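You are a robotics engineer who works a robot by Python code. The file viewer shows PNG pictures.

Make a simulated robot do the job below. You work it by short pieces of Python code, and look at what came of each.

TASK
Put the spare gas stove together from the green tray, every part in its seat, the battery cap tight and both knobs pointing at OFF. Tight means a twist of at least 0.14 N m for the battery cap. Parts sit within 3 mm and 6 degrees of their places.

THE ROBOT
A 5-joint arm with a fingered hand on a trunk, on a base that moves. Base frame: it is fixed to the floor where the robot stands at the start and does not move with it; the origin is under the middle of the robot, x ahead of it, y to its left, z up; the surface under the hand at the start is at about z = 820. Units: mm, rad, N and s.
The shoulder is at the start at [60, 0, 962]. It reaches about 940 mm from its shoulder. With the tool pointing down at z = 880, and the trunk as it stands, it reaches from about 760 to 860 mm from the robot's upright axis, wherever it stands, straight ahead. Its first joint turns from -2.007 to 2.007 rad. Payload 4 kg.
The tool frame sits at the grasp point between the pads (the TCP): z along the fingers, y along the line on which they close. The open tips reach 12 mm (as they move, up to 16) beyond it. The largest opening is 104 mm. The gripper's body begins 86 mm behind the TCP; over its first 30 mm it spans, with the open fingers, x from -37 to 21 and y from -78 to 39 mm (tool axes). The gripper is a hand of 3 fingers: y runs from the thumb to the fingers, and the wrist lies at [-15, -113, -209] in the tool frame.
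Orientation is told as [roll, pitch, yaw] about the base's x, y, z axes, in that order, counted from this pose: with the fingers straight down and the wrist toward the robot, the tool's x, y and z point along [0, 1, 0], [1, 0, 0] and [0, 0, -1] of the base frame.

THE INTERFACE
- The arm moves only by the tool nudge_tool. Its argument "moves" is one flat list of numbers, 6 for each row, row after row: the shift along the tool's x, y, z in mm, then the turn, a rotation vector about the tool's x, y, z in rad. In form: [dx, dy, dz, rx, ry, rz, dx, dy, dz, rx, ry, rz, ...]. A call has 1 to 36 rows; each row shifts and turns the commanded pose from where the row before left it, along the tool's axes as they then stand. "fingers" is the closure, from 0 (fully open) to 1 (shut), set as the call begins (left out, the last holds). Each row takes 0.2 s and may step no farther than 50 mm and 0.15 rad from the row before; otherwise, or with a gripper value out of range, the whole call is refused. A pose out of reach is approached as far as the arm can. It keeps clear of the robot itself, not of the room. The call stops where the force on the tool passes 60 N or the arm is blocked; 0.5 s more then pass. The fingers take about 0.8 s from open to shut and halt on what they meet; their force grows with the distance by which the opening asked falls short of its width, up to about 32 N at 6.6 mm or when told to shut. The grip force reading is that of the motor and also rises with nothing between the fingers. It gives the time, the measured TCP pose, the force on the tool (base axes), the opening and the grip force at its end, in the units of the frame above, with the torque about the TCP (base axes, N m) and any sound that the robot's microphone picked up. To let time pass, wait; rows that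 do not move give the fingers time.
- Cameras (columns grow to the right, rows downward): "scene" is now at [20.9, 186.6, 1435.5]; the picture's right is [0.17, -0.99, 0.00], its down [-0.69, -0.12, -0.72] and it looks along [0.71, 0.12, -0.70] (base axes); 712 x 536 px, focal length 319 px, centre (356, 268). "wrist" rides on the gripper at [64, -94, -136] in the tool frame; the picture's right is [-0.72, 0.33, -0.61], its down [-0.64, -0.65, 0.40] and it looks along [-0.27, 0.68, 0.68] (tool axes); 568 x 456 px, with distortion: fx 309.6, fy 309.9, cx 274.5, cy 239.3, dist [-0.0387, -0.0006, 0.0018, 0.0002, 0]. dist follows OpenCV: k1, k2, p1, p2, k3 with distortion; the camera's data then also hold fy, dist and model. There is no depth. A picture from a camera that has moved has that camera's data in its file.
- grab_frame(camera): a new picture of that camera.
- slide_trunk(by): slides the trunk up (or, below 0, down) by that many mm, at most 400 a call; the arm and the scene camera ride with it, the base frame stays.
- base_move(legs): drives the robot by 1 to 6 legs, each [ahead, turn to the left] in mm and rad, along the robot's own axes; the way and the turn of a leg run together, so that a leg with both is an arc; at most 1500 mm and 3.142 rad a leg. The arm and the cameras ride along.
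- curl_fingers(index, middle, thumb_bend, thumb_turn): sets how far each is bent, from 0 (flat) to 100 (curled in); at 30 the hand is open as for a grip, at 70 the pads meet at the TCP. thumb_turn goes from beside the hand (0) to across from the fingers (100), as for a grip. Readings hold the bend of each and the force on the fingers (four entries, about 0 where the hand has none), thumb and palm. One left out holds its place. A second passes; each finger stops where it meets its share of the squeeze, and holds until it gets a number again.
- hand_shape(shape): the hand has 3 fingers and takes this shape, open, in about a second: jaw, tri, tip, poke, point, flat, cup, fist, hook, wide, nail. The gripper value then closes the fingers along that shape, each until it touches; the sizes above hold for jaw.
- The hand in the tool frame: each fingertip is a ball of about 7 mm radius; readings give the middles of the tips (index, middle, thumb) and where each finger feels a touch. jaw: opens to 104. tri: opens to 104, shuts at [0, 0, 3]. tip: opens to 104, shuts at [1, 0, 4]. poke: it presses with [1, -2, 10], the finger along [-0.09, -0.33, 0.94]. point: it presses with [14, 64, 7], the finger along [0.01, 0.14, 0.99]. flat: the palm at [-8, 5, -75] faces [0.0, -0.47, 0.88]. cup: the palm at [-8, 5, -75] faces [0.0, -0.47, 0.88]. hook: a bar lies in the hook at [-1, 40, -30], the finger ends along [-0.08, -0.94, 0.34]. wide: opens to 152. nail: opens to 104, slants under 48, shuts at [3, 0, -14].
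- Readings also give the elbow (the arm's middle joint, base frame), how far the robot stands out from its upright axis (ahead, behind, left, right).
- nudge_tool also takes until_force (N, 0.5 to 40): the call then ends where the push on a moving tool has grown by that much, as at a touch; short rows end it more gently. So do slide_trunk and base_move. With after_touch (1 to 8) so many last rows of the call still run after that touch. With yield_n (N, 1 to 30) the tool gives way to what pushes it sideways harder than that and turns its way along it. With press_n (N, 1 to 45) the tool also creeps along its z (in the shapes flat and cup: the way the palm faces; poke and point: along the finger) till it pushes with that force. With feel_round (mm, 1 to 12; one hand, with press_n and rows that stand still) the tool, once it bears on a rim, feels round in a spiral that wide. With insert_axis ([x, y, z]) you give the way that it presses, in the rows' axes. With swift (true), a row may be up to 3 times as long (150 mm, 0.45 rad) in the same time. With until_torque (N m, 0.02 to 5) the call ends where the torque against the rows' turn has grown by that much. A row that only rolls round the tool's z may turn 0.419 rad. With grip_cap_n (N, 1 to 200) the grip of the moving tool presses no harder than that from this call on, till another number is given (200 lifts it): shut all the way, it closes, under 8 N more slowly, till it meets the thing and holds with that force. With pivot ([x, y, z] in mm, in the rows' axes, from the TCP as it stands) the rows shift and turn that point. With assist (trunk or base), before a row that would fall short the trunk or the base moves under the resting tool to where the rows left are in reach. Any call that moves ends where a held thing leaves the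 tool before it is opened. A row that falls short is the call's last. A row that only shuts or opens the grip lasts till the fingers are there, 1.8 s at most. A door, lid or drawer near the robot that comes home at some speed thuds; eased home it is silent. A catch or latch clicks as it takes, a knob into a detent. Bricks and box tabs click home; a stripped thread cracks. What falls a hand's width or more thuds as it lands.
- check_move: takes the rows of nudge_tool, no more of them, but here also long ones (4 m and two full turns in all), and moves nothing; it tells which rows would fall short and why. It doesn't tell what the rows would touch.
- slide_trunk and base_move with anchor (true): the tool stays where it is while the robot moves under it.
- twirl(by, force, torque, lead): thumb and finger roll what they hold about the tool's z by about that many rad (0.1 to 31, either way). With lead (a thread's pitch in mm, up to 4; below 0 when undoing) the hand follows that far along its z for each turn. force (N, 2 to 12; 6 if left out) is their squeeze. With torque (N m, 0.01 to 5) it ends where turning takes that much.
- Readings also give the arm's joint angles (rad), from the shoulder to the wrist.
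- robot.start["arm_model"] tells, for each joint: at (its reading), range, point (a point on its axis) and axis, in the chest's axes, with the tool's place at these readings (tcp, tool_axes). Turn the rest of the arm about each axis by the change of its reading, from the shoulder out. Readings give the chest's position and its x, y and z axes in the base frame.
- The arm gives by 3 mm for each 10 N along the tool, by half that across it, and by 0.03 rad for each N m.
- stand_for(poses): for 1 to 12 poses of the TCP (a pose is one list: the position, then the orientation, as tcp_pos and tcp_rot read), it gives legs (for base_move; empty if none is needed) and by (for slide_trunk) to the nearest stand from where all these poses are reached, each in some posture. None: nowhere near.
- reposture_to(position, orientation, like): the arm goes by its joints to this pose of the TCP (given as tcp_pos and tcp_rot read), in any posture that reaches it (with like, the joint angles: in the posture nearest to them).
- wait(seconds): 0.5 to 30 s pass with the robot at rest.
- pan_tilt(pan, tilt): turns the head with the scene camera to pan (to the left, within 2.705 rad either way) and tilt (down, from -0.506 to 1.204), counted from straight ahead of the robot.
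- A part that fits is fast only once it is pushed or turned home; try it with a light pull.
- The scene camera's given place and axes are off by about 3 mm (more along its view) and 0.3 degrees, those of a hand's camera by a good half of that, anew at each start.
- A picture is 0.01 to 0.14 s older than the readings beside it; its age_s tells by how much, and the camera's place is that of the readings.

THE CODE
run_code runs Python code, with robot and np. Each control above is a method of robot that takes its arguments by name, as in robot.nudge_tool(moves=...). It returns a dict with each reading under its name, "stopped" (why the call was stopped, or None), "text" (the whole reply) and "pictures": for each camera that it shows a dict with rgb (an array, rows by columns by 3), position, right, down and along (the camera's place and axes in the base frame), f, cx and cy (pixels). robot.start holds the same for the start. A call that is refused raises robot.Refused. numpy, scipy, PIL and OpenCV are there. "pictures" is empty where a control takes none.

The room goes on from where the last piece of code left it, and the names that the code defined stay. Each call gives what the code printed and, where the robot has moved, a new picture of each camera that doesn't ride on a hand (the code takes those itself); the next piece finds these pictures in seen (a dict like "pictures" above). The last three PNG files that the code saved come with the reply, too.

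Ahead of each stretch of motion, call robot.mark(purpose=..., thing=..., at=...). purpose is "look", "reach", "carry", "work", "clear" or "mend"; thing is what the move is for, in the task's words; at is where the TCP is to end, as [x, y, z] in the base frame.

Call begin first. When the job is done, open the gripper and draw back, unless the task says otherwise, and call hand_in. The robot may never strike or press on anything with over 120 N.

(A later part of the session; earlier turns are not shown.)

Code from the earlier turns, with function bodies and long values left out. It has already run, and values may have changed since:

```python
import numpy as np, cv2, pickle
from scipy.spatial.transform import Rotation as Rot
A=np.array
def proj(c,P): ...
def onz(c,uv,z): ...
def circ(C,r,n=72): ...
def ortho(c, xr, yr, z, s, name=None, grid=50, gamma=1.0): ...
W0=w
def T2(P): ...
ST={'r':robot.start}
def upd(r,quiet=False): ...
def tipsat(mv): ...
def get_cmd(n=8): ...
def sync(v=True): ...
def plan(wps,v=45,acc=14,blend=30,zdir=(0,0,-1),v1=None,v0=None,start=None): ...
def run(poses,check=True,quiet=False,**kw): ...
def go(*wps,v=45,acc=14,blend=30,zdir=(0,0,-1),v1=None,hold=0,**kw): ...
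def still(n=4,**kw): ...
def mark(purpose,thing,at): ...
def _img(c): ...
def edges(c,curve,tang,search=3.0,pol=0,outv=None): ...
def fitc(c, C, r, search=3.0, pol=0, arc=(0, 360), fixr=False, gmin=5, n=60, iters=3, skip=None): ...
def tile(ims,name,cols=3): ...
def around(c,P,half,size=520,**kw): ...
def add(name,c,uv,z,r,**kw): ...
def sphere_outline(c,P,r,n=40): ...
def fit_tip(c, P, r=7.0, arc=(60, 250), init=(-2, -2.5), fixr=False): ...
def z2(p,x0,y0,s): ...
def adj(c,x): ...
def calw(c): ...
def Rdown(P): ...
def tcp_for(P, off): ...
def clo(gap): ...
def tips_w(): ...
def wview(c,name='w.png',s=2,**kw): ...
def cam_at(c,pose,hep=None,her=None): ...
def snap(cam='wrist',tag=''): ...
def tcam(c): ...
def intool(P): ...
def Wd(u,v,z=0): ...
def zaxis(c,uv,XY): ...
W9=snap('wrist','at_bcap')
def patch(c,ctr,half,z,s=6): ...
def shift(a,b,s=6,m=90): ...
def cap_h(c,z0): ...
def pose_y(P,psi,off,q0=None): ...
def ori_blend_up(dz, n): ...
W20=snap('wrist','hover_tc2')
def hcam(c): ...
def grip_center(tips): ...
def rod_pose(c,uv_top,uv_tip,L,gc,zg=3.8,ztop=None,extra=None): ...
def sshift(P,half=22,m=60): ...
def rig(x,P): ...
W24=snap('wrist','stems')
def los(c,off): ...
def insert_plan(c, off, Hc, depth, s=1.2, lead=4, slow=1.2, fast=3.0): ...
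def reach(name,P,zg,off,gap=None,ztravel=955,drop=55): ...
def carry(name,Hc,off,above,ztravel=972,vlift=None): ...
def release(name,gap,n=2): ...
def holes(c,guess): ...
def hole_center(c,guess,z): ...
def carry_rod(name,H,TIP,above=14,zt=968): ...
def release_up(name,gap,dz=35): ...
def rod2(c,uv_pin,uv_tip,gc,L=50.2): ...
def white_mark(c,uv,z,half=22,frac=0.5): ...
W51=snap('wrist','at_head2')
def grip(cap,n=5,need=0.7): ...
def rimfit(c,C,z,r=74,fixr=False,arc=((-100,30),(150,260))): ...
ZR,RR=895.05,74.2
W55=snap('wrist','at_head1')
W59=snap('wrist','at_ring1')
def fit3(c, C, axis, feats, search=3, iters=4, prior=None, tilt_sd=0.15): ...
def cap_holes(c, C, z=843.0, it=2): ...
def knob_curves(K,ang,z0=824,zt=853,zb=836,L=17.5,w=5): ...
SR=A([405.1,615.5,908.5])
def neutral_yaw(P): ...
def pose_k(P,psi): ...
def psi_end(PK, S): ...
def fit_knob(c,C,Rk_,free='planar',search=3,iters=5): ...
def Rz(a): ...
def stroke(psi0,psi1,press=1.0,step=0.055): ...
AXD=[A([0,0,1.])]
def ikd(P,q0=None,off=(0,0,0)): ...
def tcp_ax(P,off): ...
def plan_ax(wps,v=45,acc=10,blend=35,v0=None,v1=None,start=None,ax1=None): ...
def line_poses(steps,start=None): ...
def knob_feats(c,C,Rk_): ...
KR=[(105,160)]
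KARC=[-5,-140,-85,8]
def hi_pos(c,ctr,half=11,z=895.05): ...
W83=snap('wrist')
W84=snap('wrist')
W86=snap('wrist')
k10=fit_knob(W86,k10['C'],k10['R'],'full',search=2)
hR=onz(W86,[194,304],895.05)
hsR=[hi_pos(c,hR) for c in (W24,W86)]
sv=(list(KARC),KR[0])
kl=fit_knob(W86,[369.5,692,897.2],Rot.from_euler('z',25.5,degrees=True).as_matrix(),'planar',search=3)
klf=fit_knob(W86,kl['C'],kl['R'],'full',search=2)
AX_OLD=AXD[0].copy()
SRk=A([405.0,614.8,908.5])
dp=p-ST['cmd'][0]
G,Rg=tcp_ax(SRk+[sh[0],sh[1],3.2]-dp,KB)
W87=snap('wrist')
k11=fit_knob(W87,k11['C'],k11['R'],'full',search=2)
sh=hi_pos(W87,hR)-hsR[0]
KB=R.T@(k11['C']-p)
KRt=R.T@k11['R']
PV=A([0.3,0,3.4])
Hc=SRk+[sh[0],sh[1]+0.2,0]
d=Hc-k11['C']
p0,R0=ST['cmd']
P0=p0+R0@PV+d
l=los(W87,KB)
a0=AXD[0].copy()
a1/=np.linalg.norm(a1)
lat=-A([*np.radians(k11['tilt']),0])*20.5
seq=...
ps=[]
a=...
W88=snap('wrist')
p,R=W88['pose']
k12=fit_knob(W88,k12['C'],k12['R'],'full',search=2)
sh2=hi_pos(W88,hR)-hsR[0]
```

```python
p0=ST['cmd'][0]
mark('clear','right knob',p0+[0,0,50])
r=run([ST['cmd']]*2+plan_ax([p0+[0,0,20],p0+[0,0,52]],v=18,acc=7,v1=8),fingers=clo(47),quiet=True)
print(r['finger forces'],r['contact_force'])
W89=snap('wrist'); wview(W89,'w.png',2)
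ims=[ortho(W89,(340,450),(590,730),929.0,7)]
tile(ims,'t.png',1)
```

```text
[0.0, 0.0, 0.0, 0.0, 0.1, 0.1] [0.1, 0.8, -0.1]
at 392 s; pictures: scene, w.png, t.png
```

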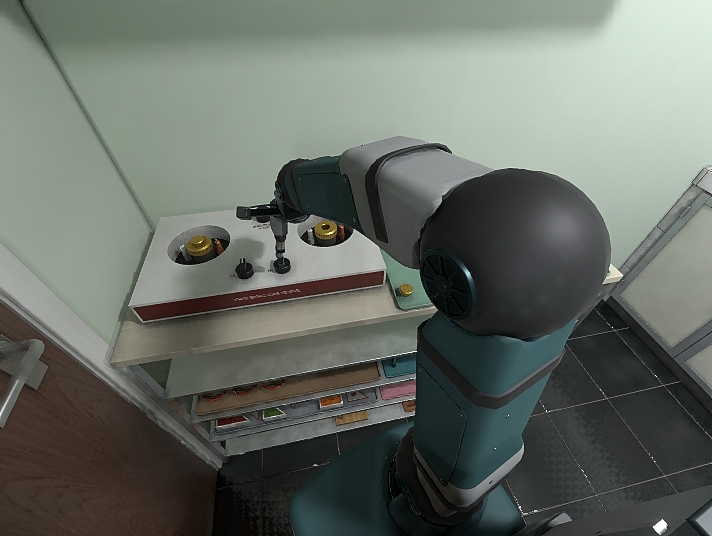

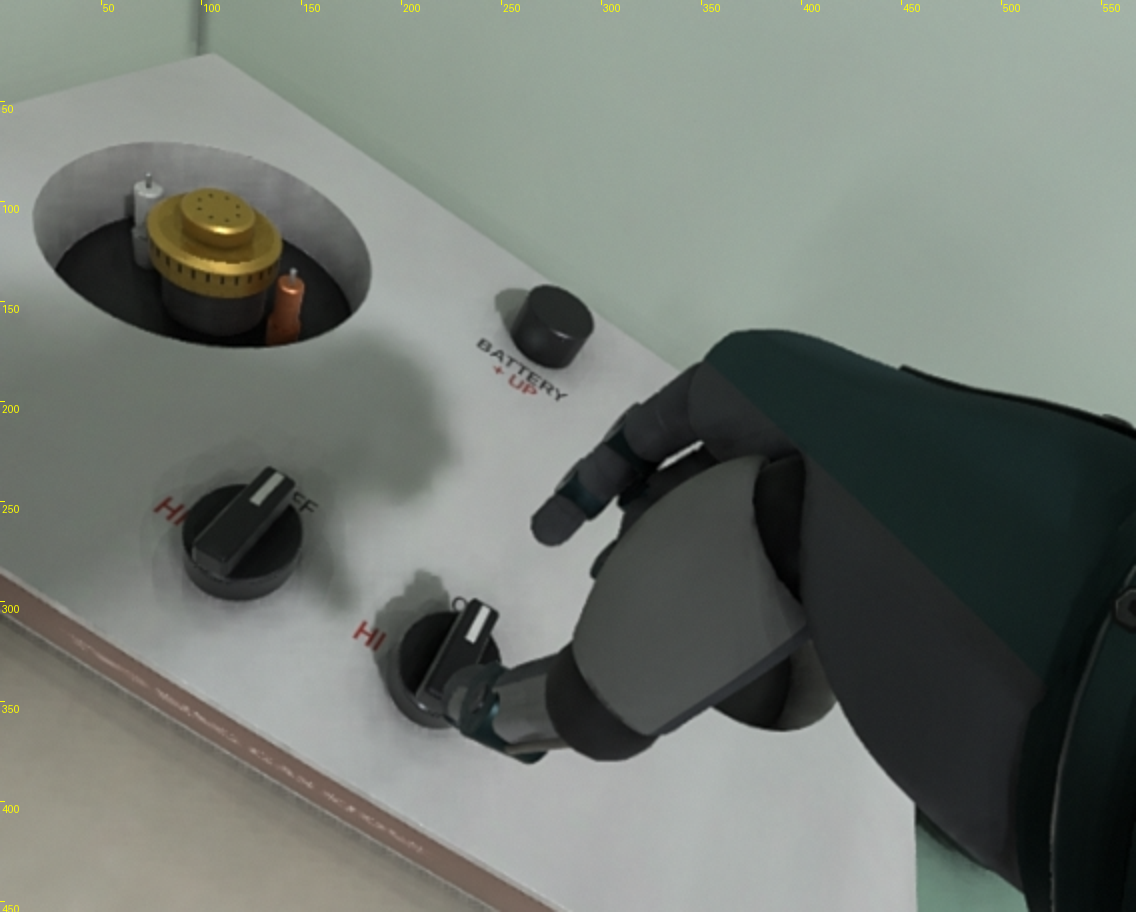

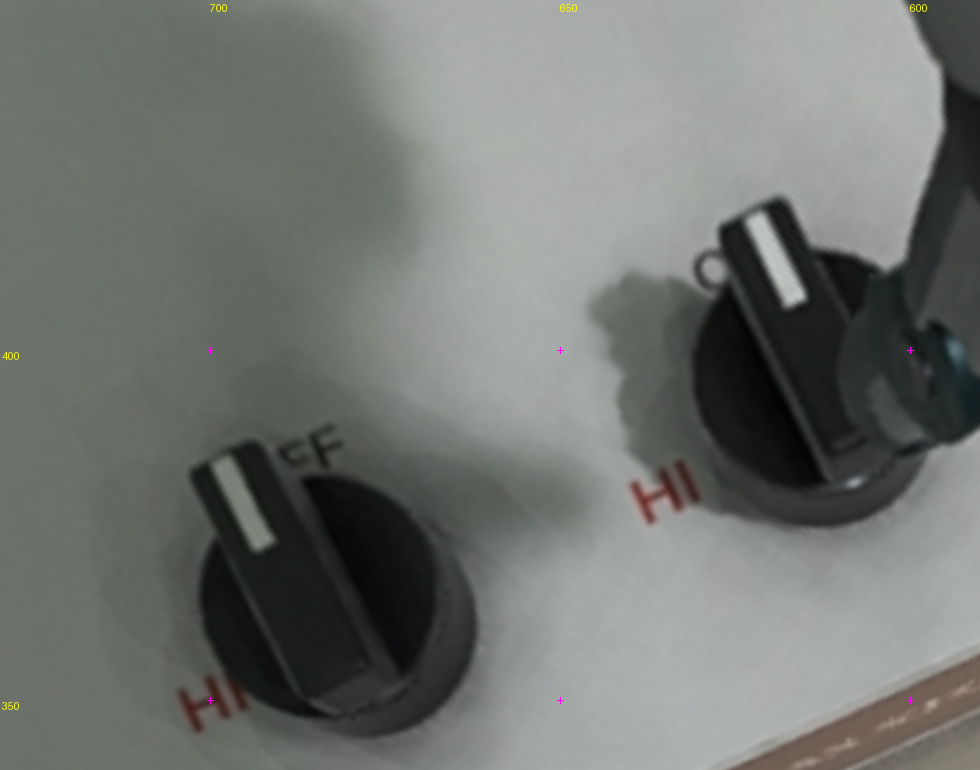

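```python
for c in (W83,W84):
    print(proj(c,A([[456.5,326.4,845]])))
    try: print(cap_holes(c,A([456.5,326.4,845.])))
    except Exception as e: print('err',e)
```

```text
[[ 43.645 263.392]]
(array([457.39 , 326.404, 843.   ]), array([9.135, 9.177, 9.165, 9.199, 9.128, 9.137, 9.16 , 9.133]))
[[ 68.438 253.065]]
(array([457.227, 325.87 , 843.   ]), array([9.217, 9.261, 9.198, 9.053, 9.276, 9.216, 9.196, 9.228]))
at 392 s; pictures: none, as the robot has not moved
```

```python
OFFC=A([-1.6,0.4,3.8]); g=tcp_for([457.1,326.2,839.5],OFFC); p0=ST['cmd'][0]
mark('reach','centre cap',g)
r=robot.hand_shape(shape='jaw'); upd(r)
ps=plan_ax([[g[0],g[1]+10,p0[2]-5],[g[0],g[1],900],g],v=46,acc=11,blend=45,v1=2.5,ax1=(0,0,1)); AXD[0]=A([0,0,1.])
print(len(ps),[ (p_.round(0)) for p_,_ in ps])
r=run(ps,fingers=clo(46))
W90=snap('wrist'); p,R=W90['pose']
C,rr=cap_holes(W90,A([457.1,326.2,843])); print(C,rr,R.T@(C-p),W90['dread'])
wview(W90,'w.png',2)
```

```text
time=392.9 | tcp_pos=[407.9, 613.1, 971.6] | tcp_rot=[0.23, 0.009, 0.466] | contact_force=[-0.7, 0.4, -0.2] | wrist_torque=[0.02, -0.04, 0.04] | finger_gap=95.6 | grasp_force=0.2 | finger forces=[0.1, 0.1, 0.0, 0.1, 0.0, 0.0] | stopped: None
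13 [array([409., 604., 972.]), array([412., 585., 971.]), array([417., 557., 971.]), array([424., 520., 970.]), array([431., 478., 969.]), array([439., 436., 969.]), array([446., 394., 968.]), array([454., 353., 962.]), array([456., 332., 928.]), array([456., 328., 893.]), array([456., 328., 867.]), array([456., 328., 850.]), array([456., 328., 843.])]
time=396.0 | tcp_pos=[455.6, 327.8, 842.6] | tcp_rot=[0.002, 0.004, 0.159] | contact_force=[-0.2, -0.4, 0.1] | wrist_torque=[0.01, 0.02, -0.01] | finger_gap=46.5 | grasp_force=0.1 | finger forces=[0.0, 0.1, 0.0, 0.1, 0.0, 0.0] | stopped: None
   extra: {"joints allow a turn about the tool's z of": [0.0, 0.0]}
[458.021 325.195 843.   ] [9.219 9.202 9.171 9.145 9.239 9.235 9.135 9.225] [-2.654  1.83   0.169] [-0.207 -1.694  0.307]
at 396 s; pictures: scene, w.png
```

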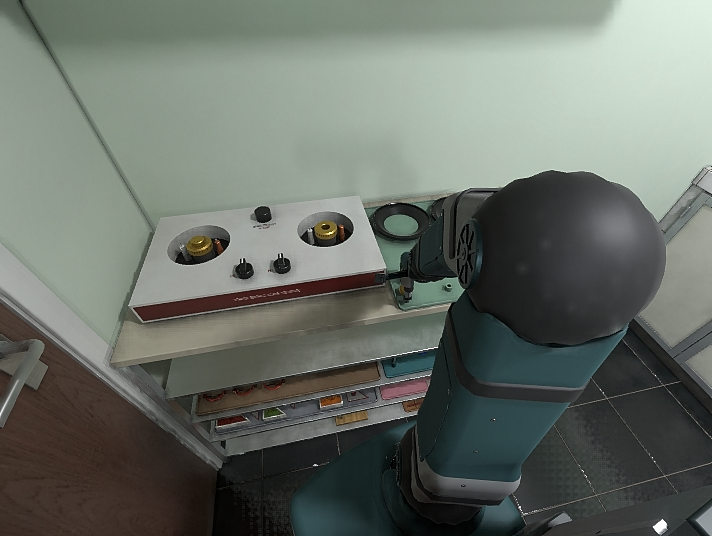

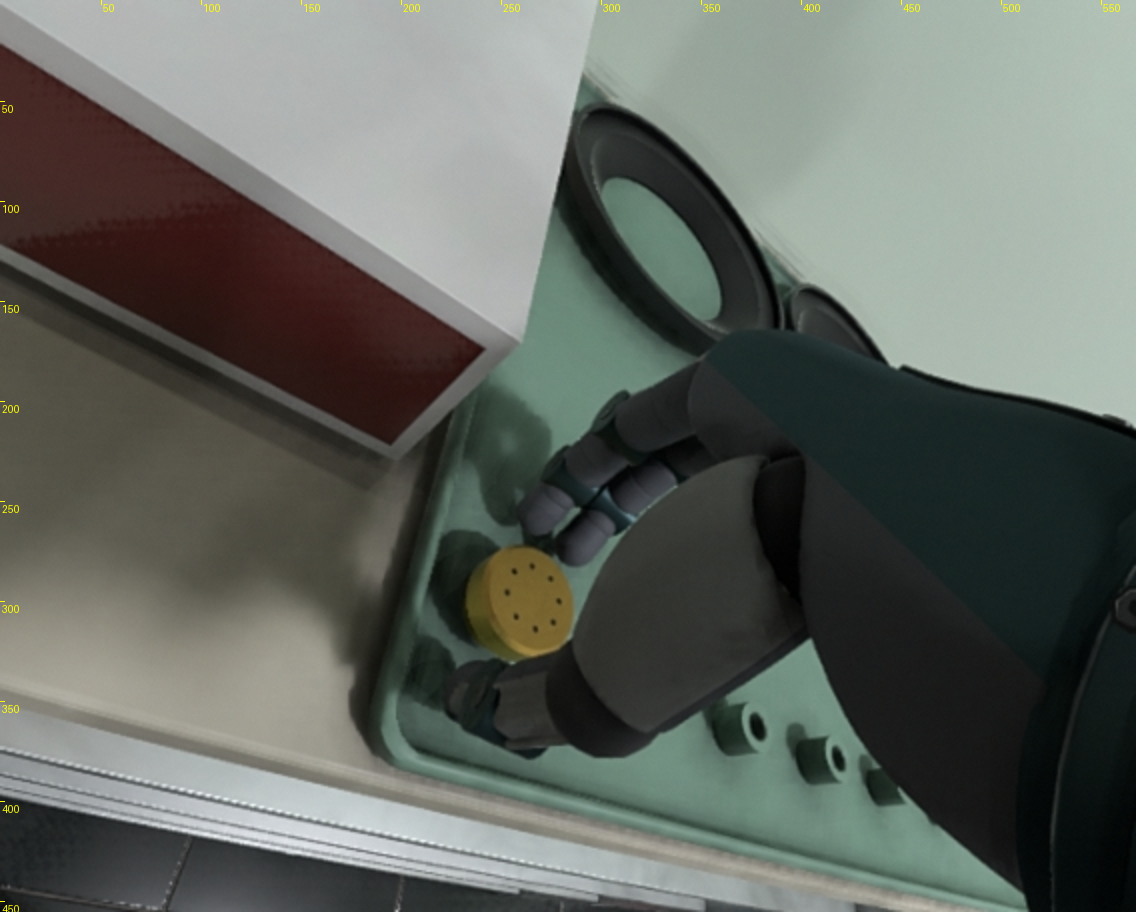

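```python
r=grip(12,n=4)
W91=snap('wrist'); p,R=W91['pose']
for z_ in (843,845):
    C,rr=cap_holes(W91,A([457.1,326.2,z_]),z=z_); print(C,rr.mean(),R.T@(C-p))
ims=[around(W91,[457,326,838],35,size=600)]
BOT=A([-2,0.7,18.5]); HR=A([571.5,561.3,898.6])
if r['finger forces'][4]>6:
    r=carry('centre cap',HR,BOT,7,ztravel=962)
    W92=snap('wrist'); wview(W92,'w.png',2); ims.append(around(W92,HR+[0,0,10],45,size=600))
tile(ims,'t.png',2)
```

```text
time=398.1 | tcp_pos=[455.7, 327.9, 843.1] | tcp_rot=[0.002, 0.004, 0.159] | contact_force=[0.4, 0.4, -0.2] | wrist_torque=[0.0, -0.02, 0.02] | finger_gap=24.9 | grasp_force=10.4 | finger forces=[5.7, 3.2, 0.0, 0.0, 8.7, 0.0] | stopped: None
   extra: {'mean force': [0.01, 0.13, 0.23], 'touch': [[6.0, 15.0, 3.6], [-9.2, 15.3, 4.0], [-0.5, -14.5, 3.4]], "joints allow a turn about the tool's z of": [0.0, 0.0]}
[[5.7, 20.2, 4.6], [-11.1, 19.6, 3.4], [0.1, -20.6, 3.2]] (array([-2.006,  0.473]), np.float64(21.178389793355883))
[459.889 325.177 843.   ] 9.164319843886473 [-3.013  3.62   0.354]
[458.305 325.899 845.   ] 9.029809113143621 [-2.047  2.165 -1.641]
time=401.2 | tcp_pos=[569.1, 564.0, 924.0] | tcp_rot=[0.004, 0.0, 0.527] | contact_force=[0.0, -0.1, -0.6] | wrist_torque=[0.0, -0.04, -0.02] | finger_gap=24.8 | grasp_force=11.8 | finger forces=[7.2, 3.3, 0.1, 0.1, 10.6, 0.0] | stopped: None
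   extra: {'touch': [[4.8, 14.4, 3.5], [-9.1, 14.3, 2.8], [-0.3, -15.0, 3.7]], "joints allow a turn about the tool's z of": [0.0, 0.0]}
at 401 s; pictures: scene, w.png, t.png
```

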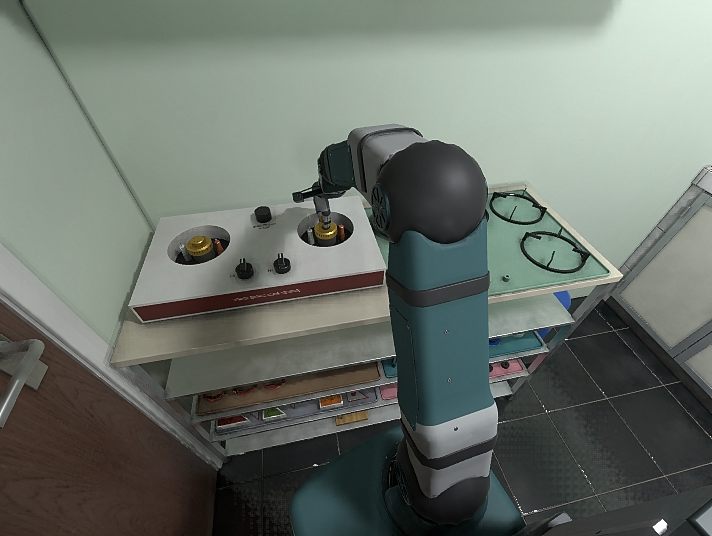

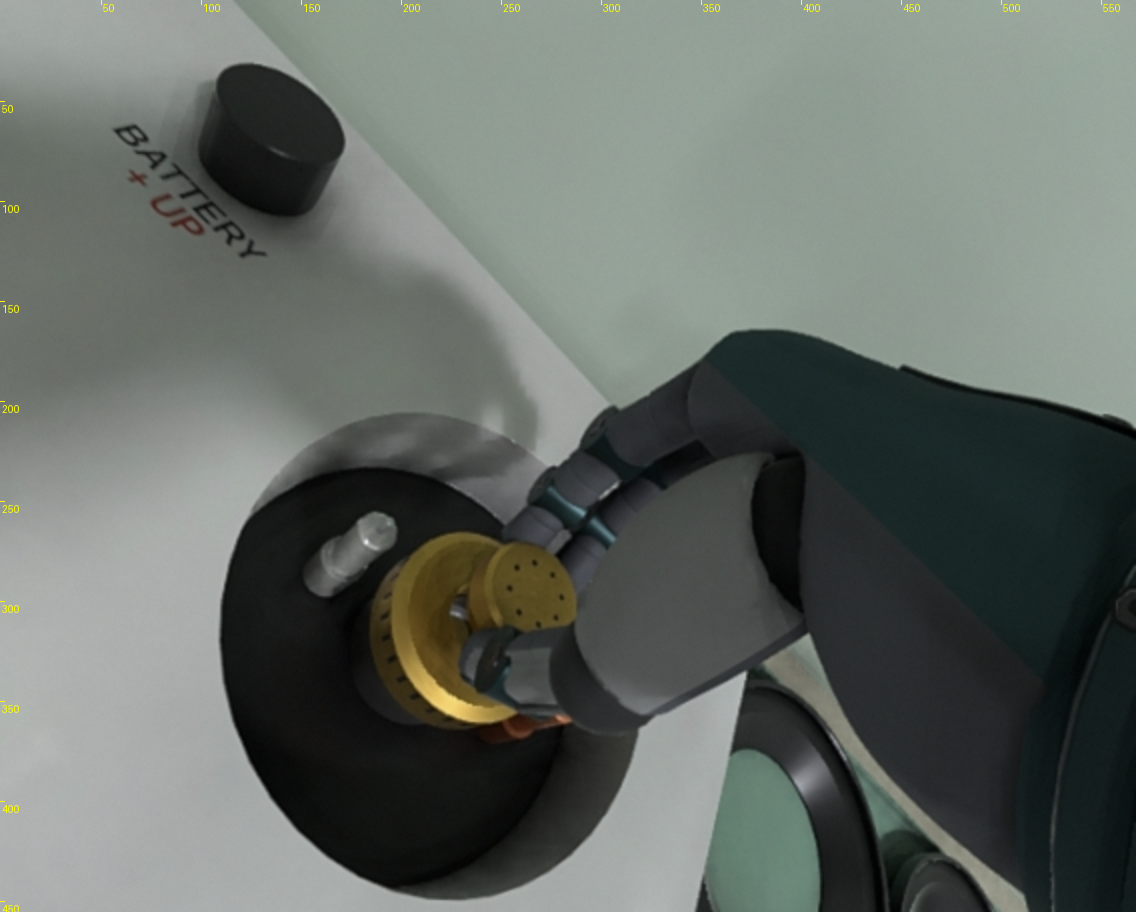

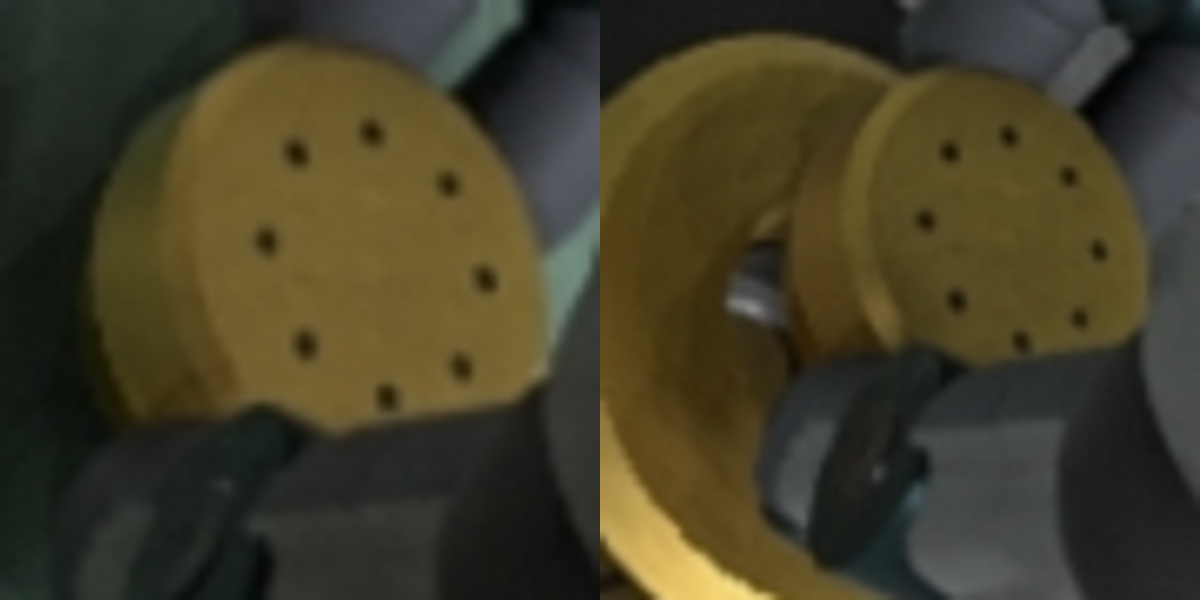

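```python
p,R=W92['pose']
f=rimfit(W92,[571.8,562.0],ZR,RR); print(f if not isinstance(f,dict) else {k:v for k,v in f.items() if k!='curve'})
f2=rimfit(W92,[571.8,562.0],ZR,RR,fixr=True); print(f2 if not isinstance(f2,dict) else {k:v for k,v in f2.items() if k!='curve'})
for zt in (-2.5,-1.6,-0.5):
    z_=p[2]-zt; C,rr=cap_holes(W92,p+R@A([-2,1,zt]),z=z_); print(zt,C,rr.mean(),R.T@(C-p))
print(p,W92['dread'])
cur=[circ([571.5,561.3,898.6],26),circ([571.5,561.3,898.6],30),circ([571.5,561.3,898.6],11),circ(p+R@BOT,10),circ(p+R@(BOT-[0,0,11]),16)]
tile([around(W92,HR+[0,0,10],50,size=800,curves=cur),around(W92,HR+[0,0,10],50,size=800,gamma=0.7)],'t.png',2)
```

```text
{'C': array([571.551, 562.424, 895.05 ]), 'r': np.float64(74.18462721988578), 'uv': array([237.767, 309.896]), 'res': 0.12306965277083755, 'n': 80, 'e': array([[210.026, 205.769],
       [206.321, 205.788],
       [202.597, 205.803],
       [198.842, 205.862],
       [195.111, 206.517],
       [191.347, 207.036],
       [187.566, 207.677],
       [183.762, 208.414],
       [180.024, 209.577],
       [176.234, 210.705],
       [172.569, 212.31 ],
       [168.849, 213.885],
       [165.238, 215.807],
       [161.736, 218.019],
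       [157.93 , 219.831],
       [154.261, 222.029],
       [150.709, 224.533],
       [147.464, 227.534],
       [144.162, 230.555],
       [140.763, 233.595],
       [137.697, 237.077],
       [134.648, 240.677],
       [131.816, 244.554],
       [129.029, 248.567],
       [126.211, 252.677],
       [124.642, 257.594],
       [121.647, 261.836],
       [119.424, 266.594],
       [117.487, 271.576],
       [115.653, 276.699],
       [113.971, 281.977],
       [112.784, 287.483],
       [111.653, 293.086],
       [110.549, 298.793],
       [109.883, 304.654],
       [109.732, 310.631],
       [109.553, 316.675],
       [109.605, 322.796],
       [110.29 , 328.946],
       [110.733, 335.175],
       [111.556, 341.423],
       [113.012, 347.601],
       [114.526, 353.796],
       [116.01 , 360.044],
       [118.464, 366.003],
       [120.805, 371.998],
       [123.407, 377.889],
       [126.299, 383.638],
       [129.492, 389.207],
       [132.77 , 394.702],
       [136.318, 399.995],
       [140.282, 404.933],
       [144.298, 409.761],
       [148.294, 414.557],
       [152.876, 418.708],
       [157.429, 422.775],
       [162.014, 426.709],
       [304.928, 270.804],
       [302.436, 267.933],
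       [299.693, 260.924],
       [297.24 , 258.107],
       [272.144, 231.945],
       [269.385, 229.658],
       [266.518, 227.513],
       [263.516, 225.564],
       [260.72 , 223.318],
       [257.589, 221.584],
       [254.615, 219.59 ],
       [251.59 , 217.657],
       [248.213, 216.404],
       [244.98 , 214.872],
       [241.729, 213.362],
       [238.354, 212.141],
       [234.954, 210.976],
       [231.563, 209.735],
       [228.111, 208.63 ],
       [224.572, 207.799],
       [220.998, 207.055],
       [217.36 , 206.618],
       [213.727, 205.952]]), 'dist': np.float64(201.72516526871254)}
{'C': array([571.567, 562.415, 895.05 ]), 'r': 74.2, 'uv': array([237.791, 309.9  ]), 'res': 0.12089158942428457, 'n': 80, 'e': array([[210.03 , 205.768],
       [206.325, 205.786],
       [202.601, 205.802],
       [198.846, 205.861],
       [195.115, 206.515],
       [191.351, 207.034],
       [187.571, 207.676],
       [183.766, 208.412],
       [180.029, 209.576],
       [176.239, 210.703],
       [172.573, 212.308],
       [168.853, 213.882],
       [165.242, 215.804],
       [161.739, 218.015],
       [157.934, 219.828],
       [154.264, 222.025],
       [150.712, 224.529],
       [147.468, 227.53 ],
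       [144.165, 230.552],
       [140.766, 233.592],
       [137.7  , 237.073],
       [134.65 , 240.673],
       [131.819, 244.551],
       [129.032, 248.564],
       [126.213, 252.674],
       [124.644, 257.591],
       [121.648, 261.833],
       [119.425, 266.591],
       [117.488, 271.574],
       [115.654, 276.697],
       [113.972, 281.975],
       [112.784, 287.48 ],
       [111.653, 293.084],
       [110.55 , 298.791],
       [109.884, 304.653],
       [109.732, 310.63 ],
       [109.553, 316.675],
       [109.606, 322.796],
       [110.291, 328.946],
       [110.734, 335.175],
       [111.557, 341.424],
       [113.013, 347.603],
       [114.527, 353.797],
       [116.012, 360.046],
       [118.465, 366.005],
       [120.807, 372.001],
       [123.409, 377.892],
       [126.301, 383.641],
       [129.493, 389.211],
       [132.773, 394.706],
       [136.32 , 399.999],
       [140.285, 404.937],
       [144.301, 409.766],
       [148.298, 414.561],
       [152.88 , 418.712],
       [157.433, 422.78 ],
       [162.019, 426.713],
       [304.932, 270.803],
       [302.44 , 267.933],
       [299.628, 260.969],
       [297.244, 258.106],
       [272.147, 231.945],
       [269.388, 229.658],
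       [266.52 , 227.514],
       [263.519, 225.566],
       [260.723, 223.319],
       [257.592, 221.585],
       [254.618, 219.592],
       [251.593, 217.658],
       [248.217, 216.403],
       [244.984, 214.871],
       [241.733, 213.362],
       [238.358, 212.14 ],
       [234.958, 210.975],
       [231.567, 209.736],
       [228.114, 208.63 ],
       [224.575, 207.8  ],
       [221.002, 207.054],
       [217.364, 206.617],
       [213.731, 205.951]]), 'dist': np.float64(201.7341858780506)}
-2.5 [571.581 562.336 926.662] 9.045781326701164 [-1.601  1.546 -2.502]
-1.6 [572.366 562.292 925.762] 9.106902710327498 [-2.036  2.202 -1.603]
-0.5 [573.325 562.238 924.662] 9.181606623648593 [-2.568  3.004 -0.504]
[569.436 562.94  924.162] [ 1.145 -0.634 -0.155]
at 401 s; pictures: t.png
```

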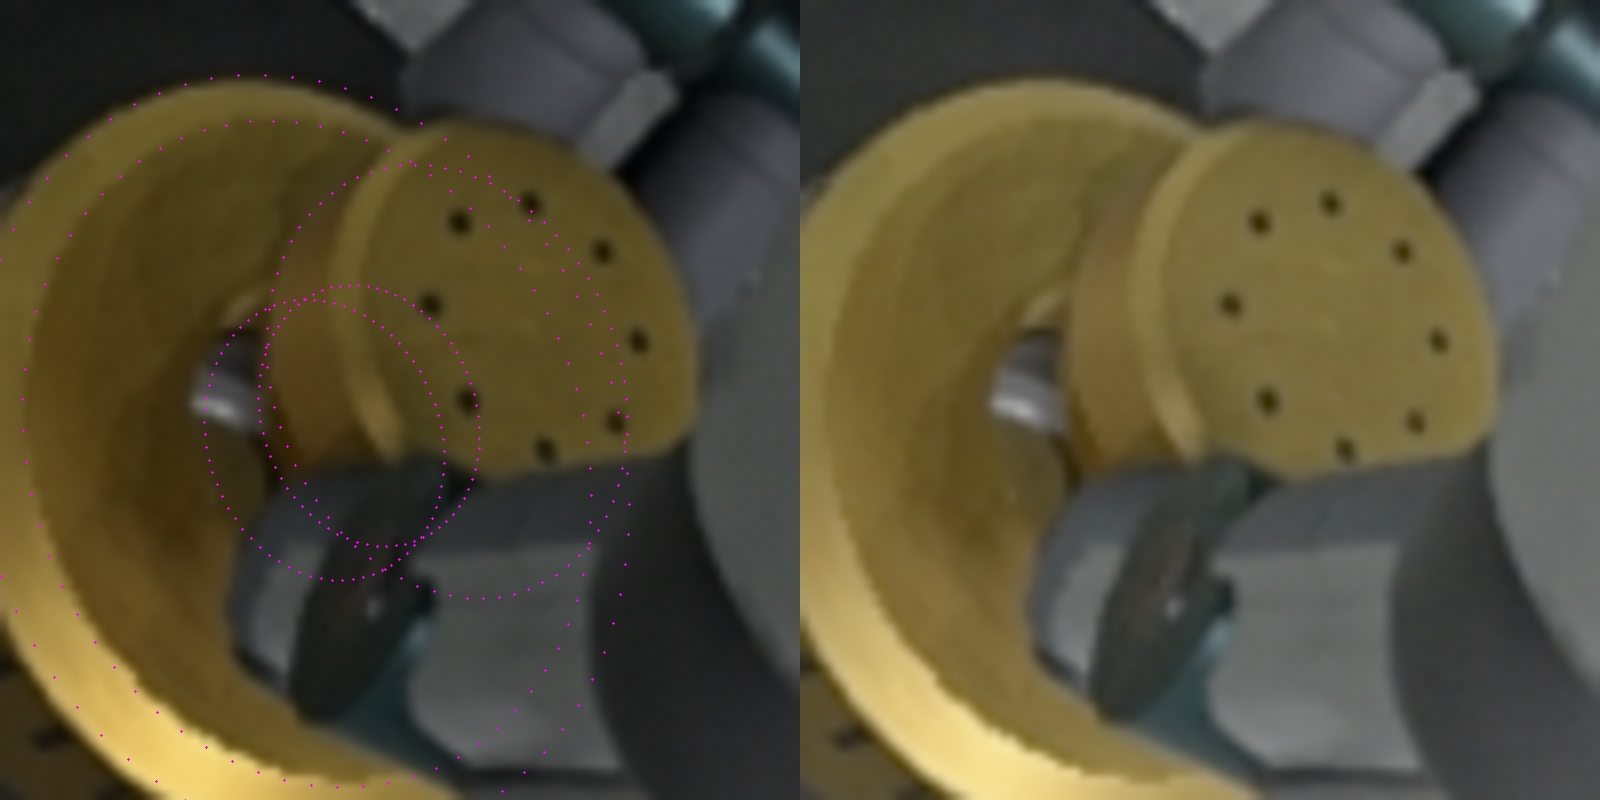

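```python
BOT=A([-1.85,1.1,17.8])
G,ps=insert_plan(W92,BOT,A([571.45,562.15,898.6]),7,s=1.0,lead=3,slow=1.3,fast=2.0); print(G,len(ps))
r=run(ps,until_force=2.5)
W93=snap('wrist'); p,R=W93['pose']; print(p+R@BOT)
tile([around(W93,HR+[0,0,5],50,size=800,gamma=0.8)],'t.png',1)
```

```text
[570.032 562.915 916.34 ] 15
time=404.2 | tcp_pos=[569.6, 562.8, 912.8] | tcp_rot=[0.004, 0.002, 0.527] | contact_force=[-0.7, -1.3, 1.5] | wrist_torque=[-0.03, 0.05, 0.0] | finger_gap=24.8 | grasp_force=12.0 | finger forces=[7.5, 4.0, 0.1, 0.0, 12.3, 0.1] | stopped: stopped in row 13: the force on the tool changed by as much as was asked; the commanded pose now lies on the row's line, as far along as the tool got
   extra: {'touch': [[4.9, 15.0, 3.9], [-9.1, 14.8, 3.3], [-0.4, -15.8, 4.5]], "joints allow a turn about the tool's z of": [0.0, 0.0], 'stopped in row 13': "the force on the tool changed by as much as was asked; the commanded pose now lies on the row's line, as far along as the tool got"}
   aim [569.9  562.99 911.97] [-0.143 -0.105  0.009]  meas-aim [-0.3  -0.19  0.83]  aim-tracked [-0.13  0.07  5.63]
[571.428 561.902 894.416]
at 404 s; pictures: scene, t.png
```

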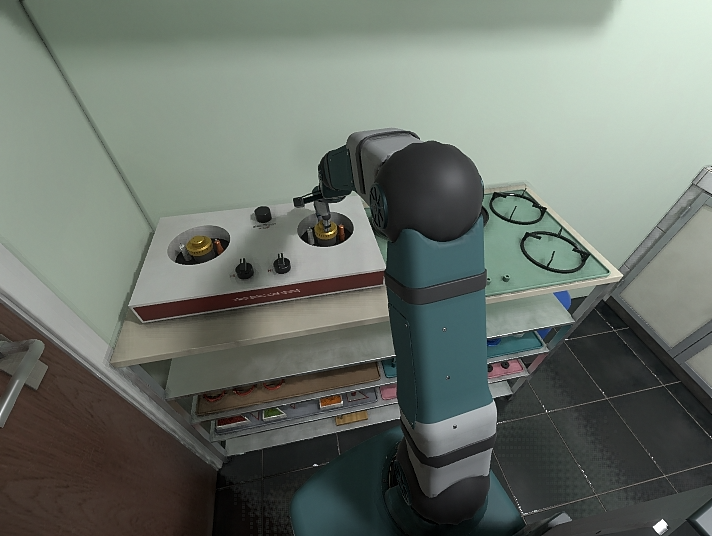

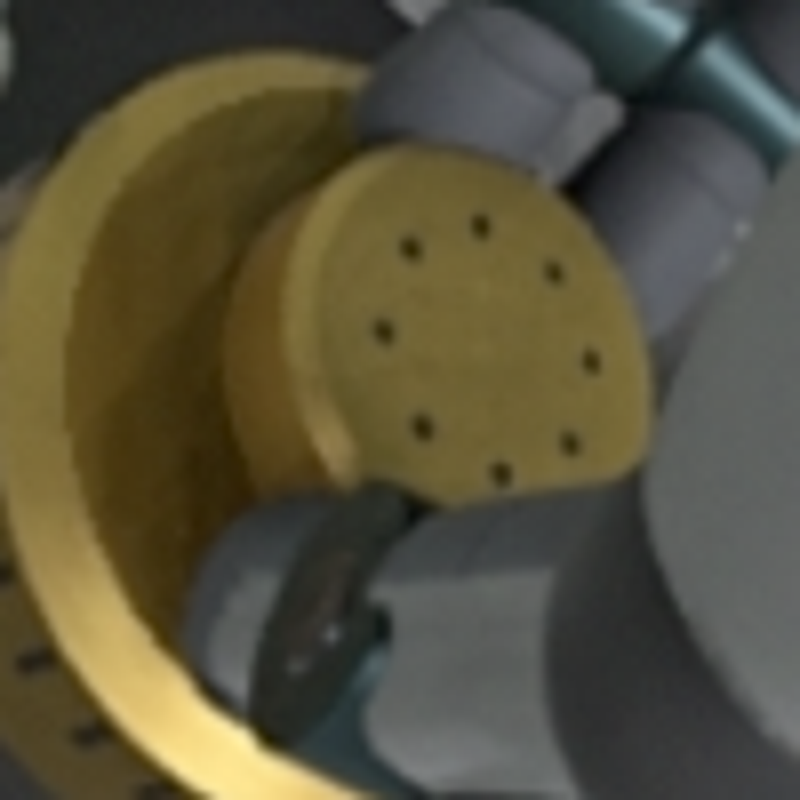

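```python
p0=ST['cmd'][0]; mark('clear','centre cap',p0+[0,0,40])
r=run(line_poses([(p0+[0,0,0.6],1)])*2+plan([p0+[0,0,40]],v=20,acc=8,v1=10,start=(p0+[0,0,0.6],ST['cmd'][1])),fingers=clo(44))
W94=snap('wrist'); p,R=W94['pose']
f=rimfit(W94,[571.8,562.0],ZR,RR); print(f['C'],f['r'])
for z_ in (907,909,911):
    try: C,rr=cap_holes(W94,A([571.5,562,z_]),z=z_); print(z_,C,rr.mean())
    except Exception as e: print(e)
wview(W94,'w.png',2)
S9=snap('scene')
tile([around(W94,HR+[0,0,5],50,size=700,gamma=0.8),around(S9,HR,70,size=700),around(S9,A([437.7,852.8,898]),70,size=700)],'t.png',3)
```

```text
time=405.9 | tcp_pos=[568.5, 562.3, 950.8] | tcp_rot=[0.004, 0.0, 0.527] | contact_force=[0.1, -0.2, -0.3] | wrist_torque=[0.04, 0.0, 0.0] | finger_gap=43.0 | grasp_force=0.1 | finger forces=[0.0, 0.1, 0.0, 0.0, 0.1, 0.1] | stopped: None
   extra: {"joints allow a turn about the tool's z of": [0.0, 0.0]}
[572.233 562.589 895.05 ] 74.3590498366366
907 [573.909 562.185 907.   ] 9.168396717005558
909 [572.597 562.258 909.   ] 9.06698710629796
911 [571.286 562.33  911.   ] 8.96557749559037
at 406 s; pictures: scene, w.png
```

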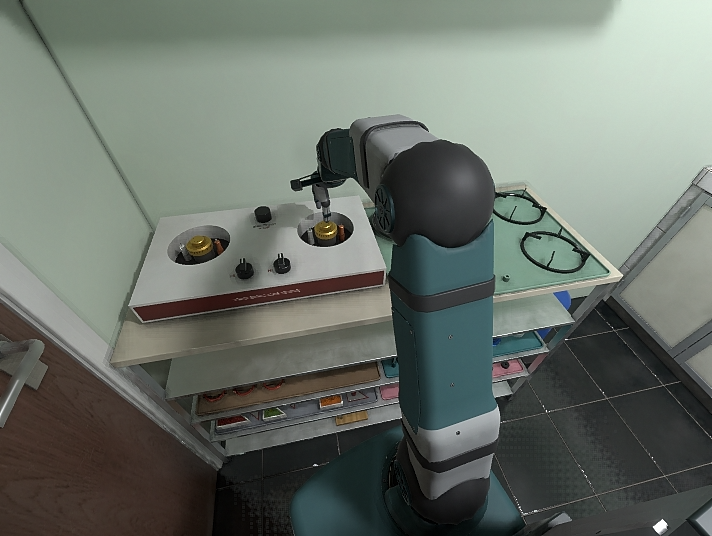

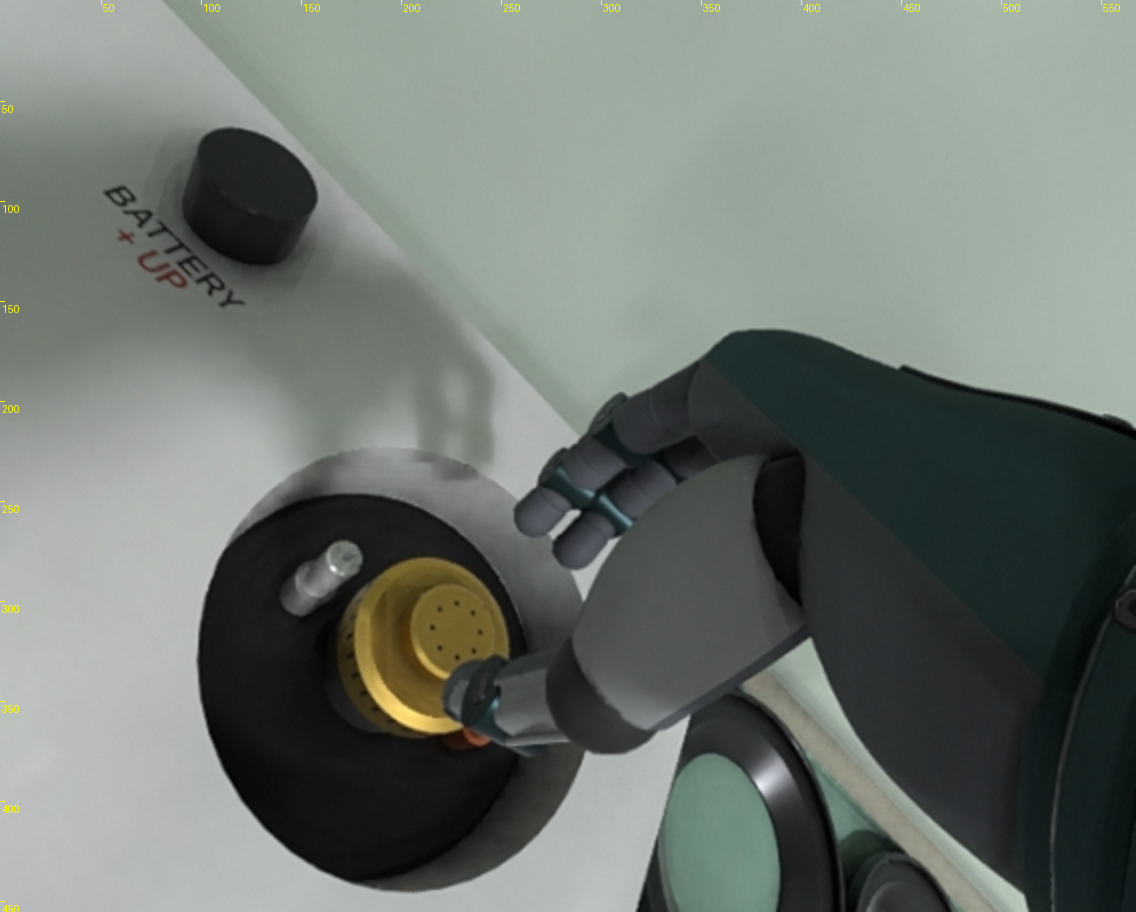

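```python
names=[k for k in globals() if k[0]=='W' and k[1:].isdigit()]
names.sort(key=lambda s:int(s[1:]))
D1=A([724,376,840.]); D2=A([801.6,204.4,840.]); G1=A([904,24,835.]); G2=A([708,-54,835.])
for nm in names:
    c=globals()[nm]
    if not isinstance(c,dict) or 'rgb' not in c: continue
    out=[]
    for D in (D1,D2,G1,G2):
        v=D-c['position']; 
        if v@c['along']<30: out.append('      -      '); continue
        u=proj(c,D[None])[0]; out.append('%4d,%4d d%3d'%(u[0],u[1],np.linalg.norm(v)) if (-20<u[0]<590 and -20<u[1]<470) else '      -      ')
    print(nm,c['position'].round(0),' | '.join(out))
```

```text
306, 208 d528 |  329, 336 d458
W3 [ 534.  220. 1005.]       -       |  223,  92 d315 |  351, 147 d452 |  398, 298 d366
W4 [ 533.  220. 1005.]       -       |  222,  92 d315 |  351, 147 d452 |  398, 298 d366
W5 [ 474.  669. 1121.]       -       |       -       |       -       |       -      
W6 [ 468.  731. 1096.]       -       |       -       |       -       |       -      
W7 [ 467.  730. 1053.]       -       |       -       |       -       |       -      
W8 [ 467.  729. 1098.]       -       |       -       |       -       |       -      
W9 [572. 283. 982.]   64,  52 d227 |  310, 172 d280 |  419, 220 d445 |  472, 400 d391
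W10 [572. 283. 982.]   64,  52 d227 |  310, 172 d280 |  419, 220 d445 |  472, 400 d391
W11 [ 467.  730. 1080.]       -       |       -       |       -       |       -      
W12 [ 467.  729. 1058.]       -       |       -       |       -       |       -      
W13 [ 467.  730. 1059.]       -       |       -       |       -       |       -      
W14 [ 462.  721. 1055.]       -       |       -       |       -       |       -      
W15 [ 462.  721. 1054.]       -       |       -       |       -       |       -      
W16 [ 462.  721. 1052.]       -       |       -       |       -       |       -      
W17 [ 462.  721. 1051.]       -       |       -       |       -       |       -      
W18 [ 462.  721. 1050.]       -       |       -       |       -       |       -      
W19 [ 455.  719. 1046.]       -       |       -       |       -       |       -      
W20 [ 493.  176. 1064.]       -       |  136,  66 d382 |  277, 110 d494 |  317, 240 d389
W21 [493. 176. 998.]       -       |  160,   8 d347 |  308,  77 d467 |  360, 216 d354
W22 [493. 176. 998.]       -       |  160,   8 d347 |  308,  77 d467 |  360, 216 d354
W23 [ 494.  176. 1048.]       -       |  140,  53 d372 |  283, 103 d486 |  326, 235 d379
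W24 [ 314.  597. 1111.]  423, 464 d538 |       -       |       -       |       -      
W25 [ 346.  777. 1050.]       -       |       -       |       -       |       -      
W26 [ 344.  777. 1024.]       -       |  381, 460 d755 |       -       |       -      
W27 [ 346.  776. 1078.]       -       |       -       |  264, 227 d967 |       -      
W28 [493. 222. 987.]       -       |  240,  56 d342 |  358, 119 d481 |  407, 257 d381
W29 [492. 222. 987.]       -       |  240,  56 d342 |  358, 119 d481 |  407, 257 d381
W30 [ 329.  806. 1046.]       -       |  181,  37 d792 |       -       |       -      
W31 [ 331.  808. 1011.]       -       |       -       |       -       |       -      
W32 [464. 217. 996.]       -       |  229,  41 d372 |  344, 102 d506 |  391, 230 d398
W33 [464. 217. 996.]       -       |  229,  41 d372 |  344, 102 d506 |  391, 230 d398
W34 [ 474.  541. 1052.]  376, 388 d367 |       -       |       -       |       -      
W35 [ 474.  540. 1023.]  400, 385 d350 |       -       |       -       |       -      
W36 [434. 257. 997.]       -       |  285,  77 d402 |  378, 131 d548 |  419, 251 d444
W37 [434. 257. 997.]       -       |  284,  77 d402 |  377, 132 d548 |  419, 251 d444
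W38 [ 316.  840. 1055.]       -       |       -       |       -       |       -      
W39 [ 318.  841. 1022.]  315, 344 d643 |       -       |       -       |       -      
W40 [ 318.  841. 1062.]       -       |       -       |       -       |       -      
W41 [424. 277. 987.]  161, -10 d348 |  315,  91 d411 |  400, 146 d563 |  442, 264 d462
W42 [424. 277. 987.]  161,  -9 d348 |  315,  91 d411 |  400, 146 d563 |  442, 264 d462
W43 [ 456.  569. 1048.]  402, 423 d390 |       -       |       -       |       -      
W44 [ 457.  570. 1011.]  437, 425 d371 |       -       |       -       |       -      
W45 [405. 296. 997.]  199,  22 d364 |  333, 113 d436 |  410, 164 d591 |  448, 279 d490
W46 [405. 296. 997.]  199,  22 d364 |  333, 113 d436 |  410, 164 d591 |  448, 279 d490
W47 [ 440.  599. 1055.]  420, 467 d420 |       -       |       -       |       -      
W48 [ 441.  600. 1036.]  438, 469 d410 |       -       |       -       |       -      
W49 [ 440.  599. 1032.]  441, 469 d408 |       -       |       -       |       -      
W50 [ 440.  600. 1066.]  410, 466 d426 |       -       |       -       |       -      
W51 [513. 344. 992.]  221, 122 d261 |  372, 215 d354 |  454, 260 d529 |  498, 422 d470
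W52 [513. 344. 992.]  222, 122 d261 |  372, 215 d354 |  454, 260 d529 |  498, 422 d470
W53 [ 331.  808. 1072.]       -       |  309, 332 d799 |       -       |       -      
W54 [ 332.  809. 1018.]       -       |       -       |       -       |       -      
W55 [469. 407. 992.]  319, 189 d298 |  430, 274 d417 |  498, 321 d600 |       -      
W56 [469. 407. 992.]  319, 189 d298 |  430, 274 d417 |  498, 321 d600 |       -      
W57 [ 457.  571. 1071.]  384, 428 d403 |       -       |       -       |       -      
W58 [ 457.  569. 1017.]  431, 424 d374 |       -       |       -       |       -      
W59 [609. 201. 973.]       -       |  193,  93 d233 |  361, 159 d370 |  425, 357 d306
W60 [609. 201. 973.]       -       |  193,  93 d233 |  361, 159 d370 |  425, 357 d306
W61 [ 331.  809. 1058.]       -       |  241, 168 d796 |       -       |       -      
W62 [ 335.  806. 1038.]       -       |       -       |       -       |       -      
W63 [ 335.  806. 1032.]       -       |       -       |       -       |       -      
W64 [552. 164. 972.]       -       |  140,   0 d285 |  319,  86 d402 |  381, 254 d300
W65 [552. 164. 973.]       -       |  141,   1 d285 |  319,  86 d403 |  380, 254 d301
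W66 [ 456.  569. 1060.]  393, 422 d396 |       -       |       -       |       -      
W67 [ 456.  567. 1027.]  421, 421 d378 |       -       |       -       |       -      
W68 [ 456.  568. 1057.]  395, 422 d394 |       -       |       -       |       -      
W69 [481. 279. 978.]  138,   0 d296 |  319, 113 d357 |  411, 169 d514 |  458, 307 d427
W70 [481. 279. 979.]  137,   1 d296 |  319, 113 d356 |  411, 169 d514 |  458, 308 d427
W71 [ 332.  808. 1068.]       -       |  295, 297 d797 |       -       |       -      
W72 [ 331.  808. 1048.]       -       |       -       |       -       |       -      
W73 [ 331.  808. 1088.]       -       |  362, 469 d804 |       -       |       -      
W74 [ 385.  376. 1023.]  314, 197 d385 |  383, 296 d486 |  432, 361 d654 |       -      
W75 [385. 376. 972.]  351, 182 d364 |  418, 290 d469 |  463, 360 d641 |       -      
W76 [385. 376. 972.]  350, 182 d364 |  418, 290 d469 |  463, 360 d641 |       -      
W77 [ 420.  374. 1000.]  225, 108 d343 |  361, 116 d446 |  443, 119 d619 |  543, 211 d541
W78 [ 280.  654. 1101.]       -       |       -       |       -       |       -      
W79 [ 280.  654. 1101.]       -       |       -       |       -       |       -      
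W80 [ 281.  658. 1092.]       -       |       -       |       -       |       -      
W81 [ 282.  658. 1077.]       -       |       -       |       -       |       -      
W82 [ 281.  654. 1075.]       -       |       -       |       -       |       -      
W83 [410. 322. 984.]  299, 134 d349 |  364, 259 d433 |  406, 337 d596 |       -      
W84 [409. 322. 961.]  318, 126 d341 |  380, 256 d427 |  420, 337 d591 |       -      
W85 [457. 326. 996.]  151,  81 d313 |  318, 109 d397 |  410, 122 d562 |  497, 230 d483
W86 [ 309.  596. 1088.]  505, 341 d531 |       -       |       -       |       -      
W87 [ 308.  598. 1082.]  497, 375 d530 |  584, 449 d676 |       -       |       -      
W88 [ 309.  598. 1068.]  516, 353 d522 |       -       |       -       |       -      
W89 [ 309.  598. 1119.]  481, 363 d547 |  571, 424 d689 |       -       |       -      
W90 [352. 374. 979.]  339, 113 d397 |  428, 195 d500 |  487, 248 d669 |  523, 367 d575
W91 [352. 374. 979.]  339, 114 d397 |  428, 195 d500 |  487, 248 d669 |  523, 368 d575
W92 [ 455.  569. 1060.]  393, 423 d397 |       -       |       -       |       -      
W93 [ 456.  569. 1048.]  403, 423 d390 |       -       |       -       |       -      
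W94 [ 455.  569. 1088.]  372, 423 d413 |       -       |       -       |       -
at 406 s; pictures: none, as the robot has not moved
```

```python
tile([around(W9,D2,125,size=800,gamma=0.55),around(W59,D2,125,size=800,gamma=0.55),around(W51,D1,125,size=800,gamma=0.55),around(W84,D1,125,size=800,gamma=0.55)],'t.png',2)
tile([around(W94,D1,125,size=800,gamma=0.55),around(W55,D1,125,size=800,gamma=0.55),around(W20,D2,125,size=800,gamma=0.55),around(W0,D2,125,size=800,gamma=0.55)],'t2.png',2)
```

```text
at 406 s; pictures: t.png, t2.png
```

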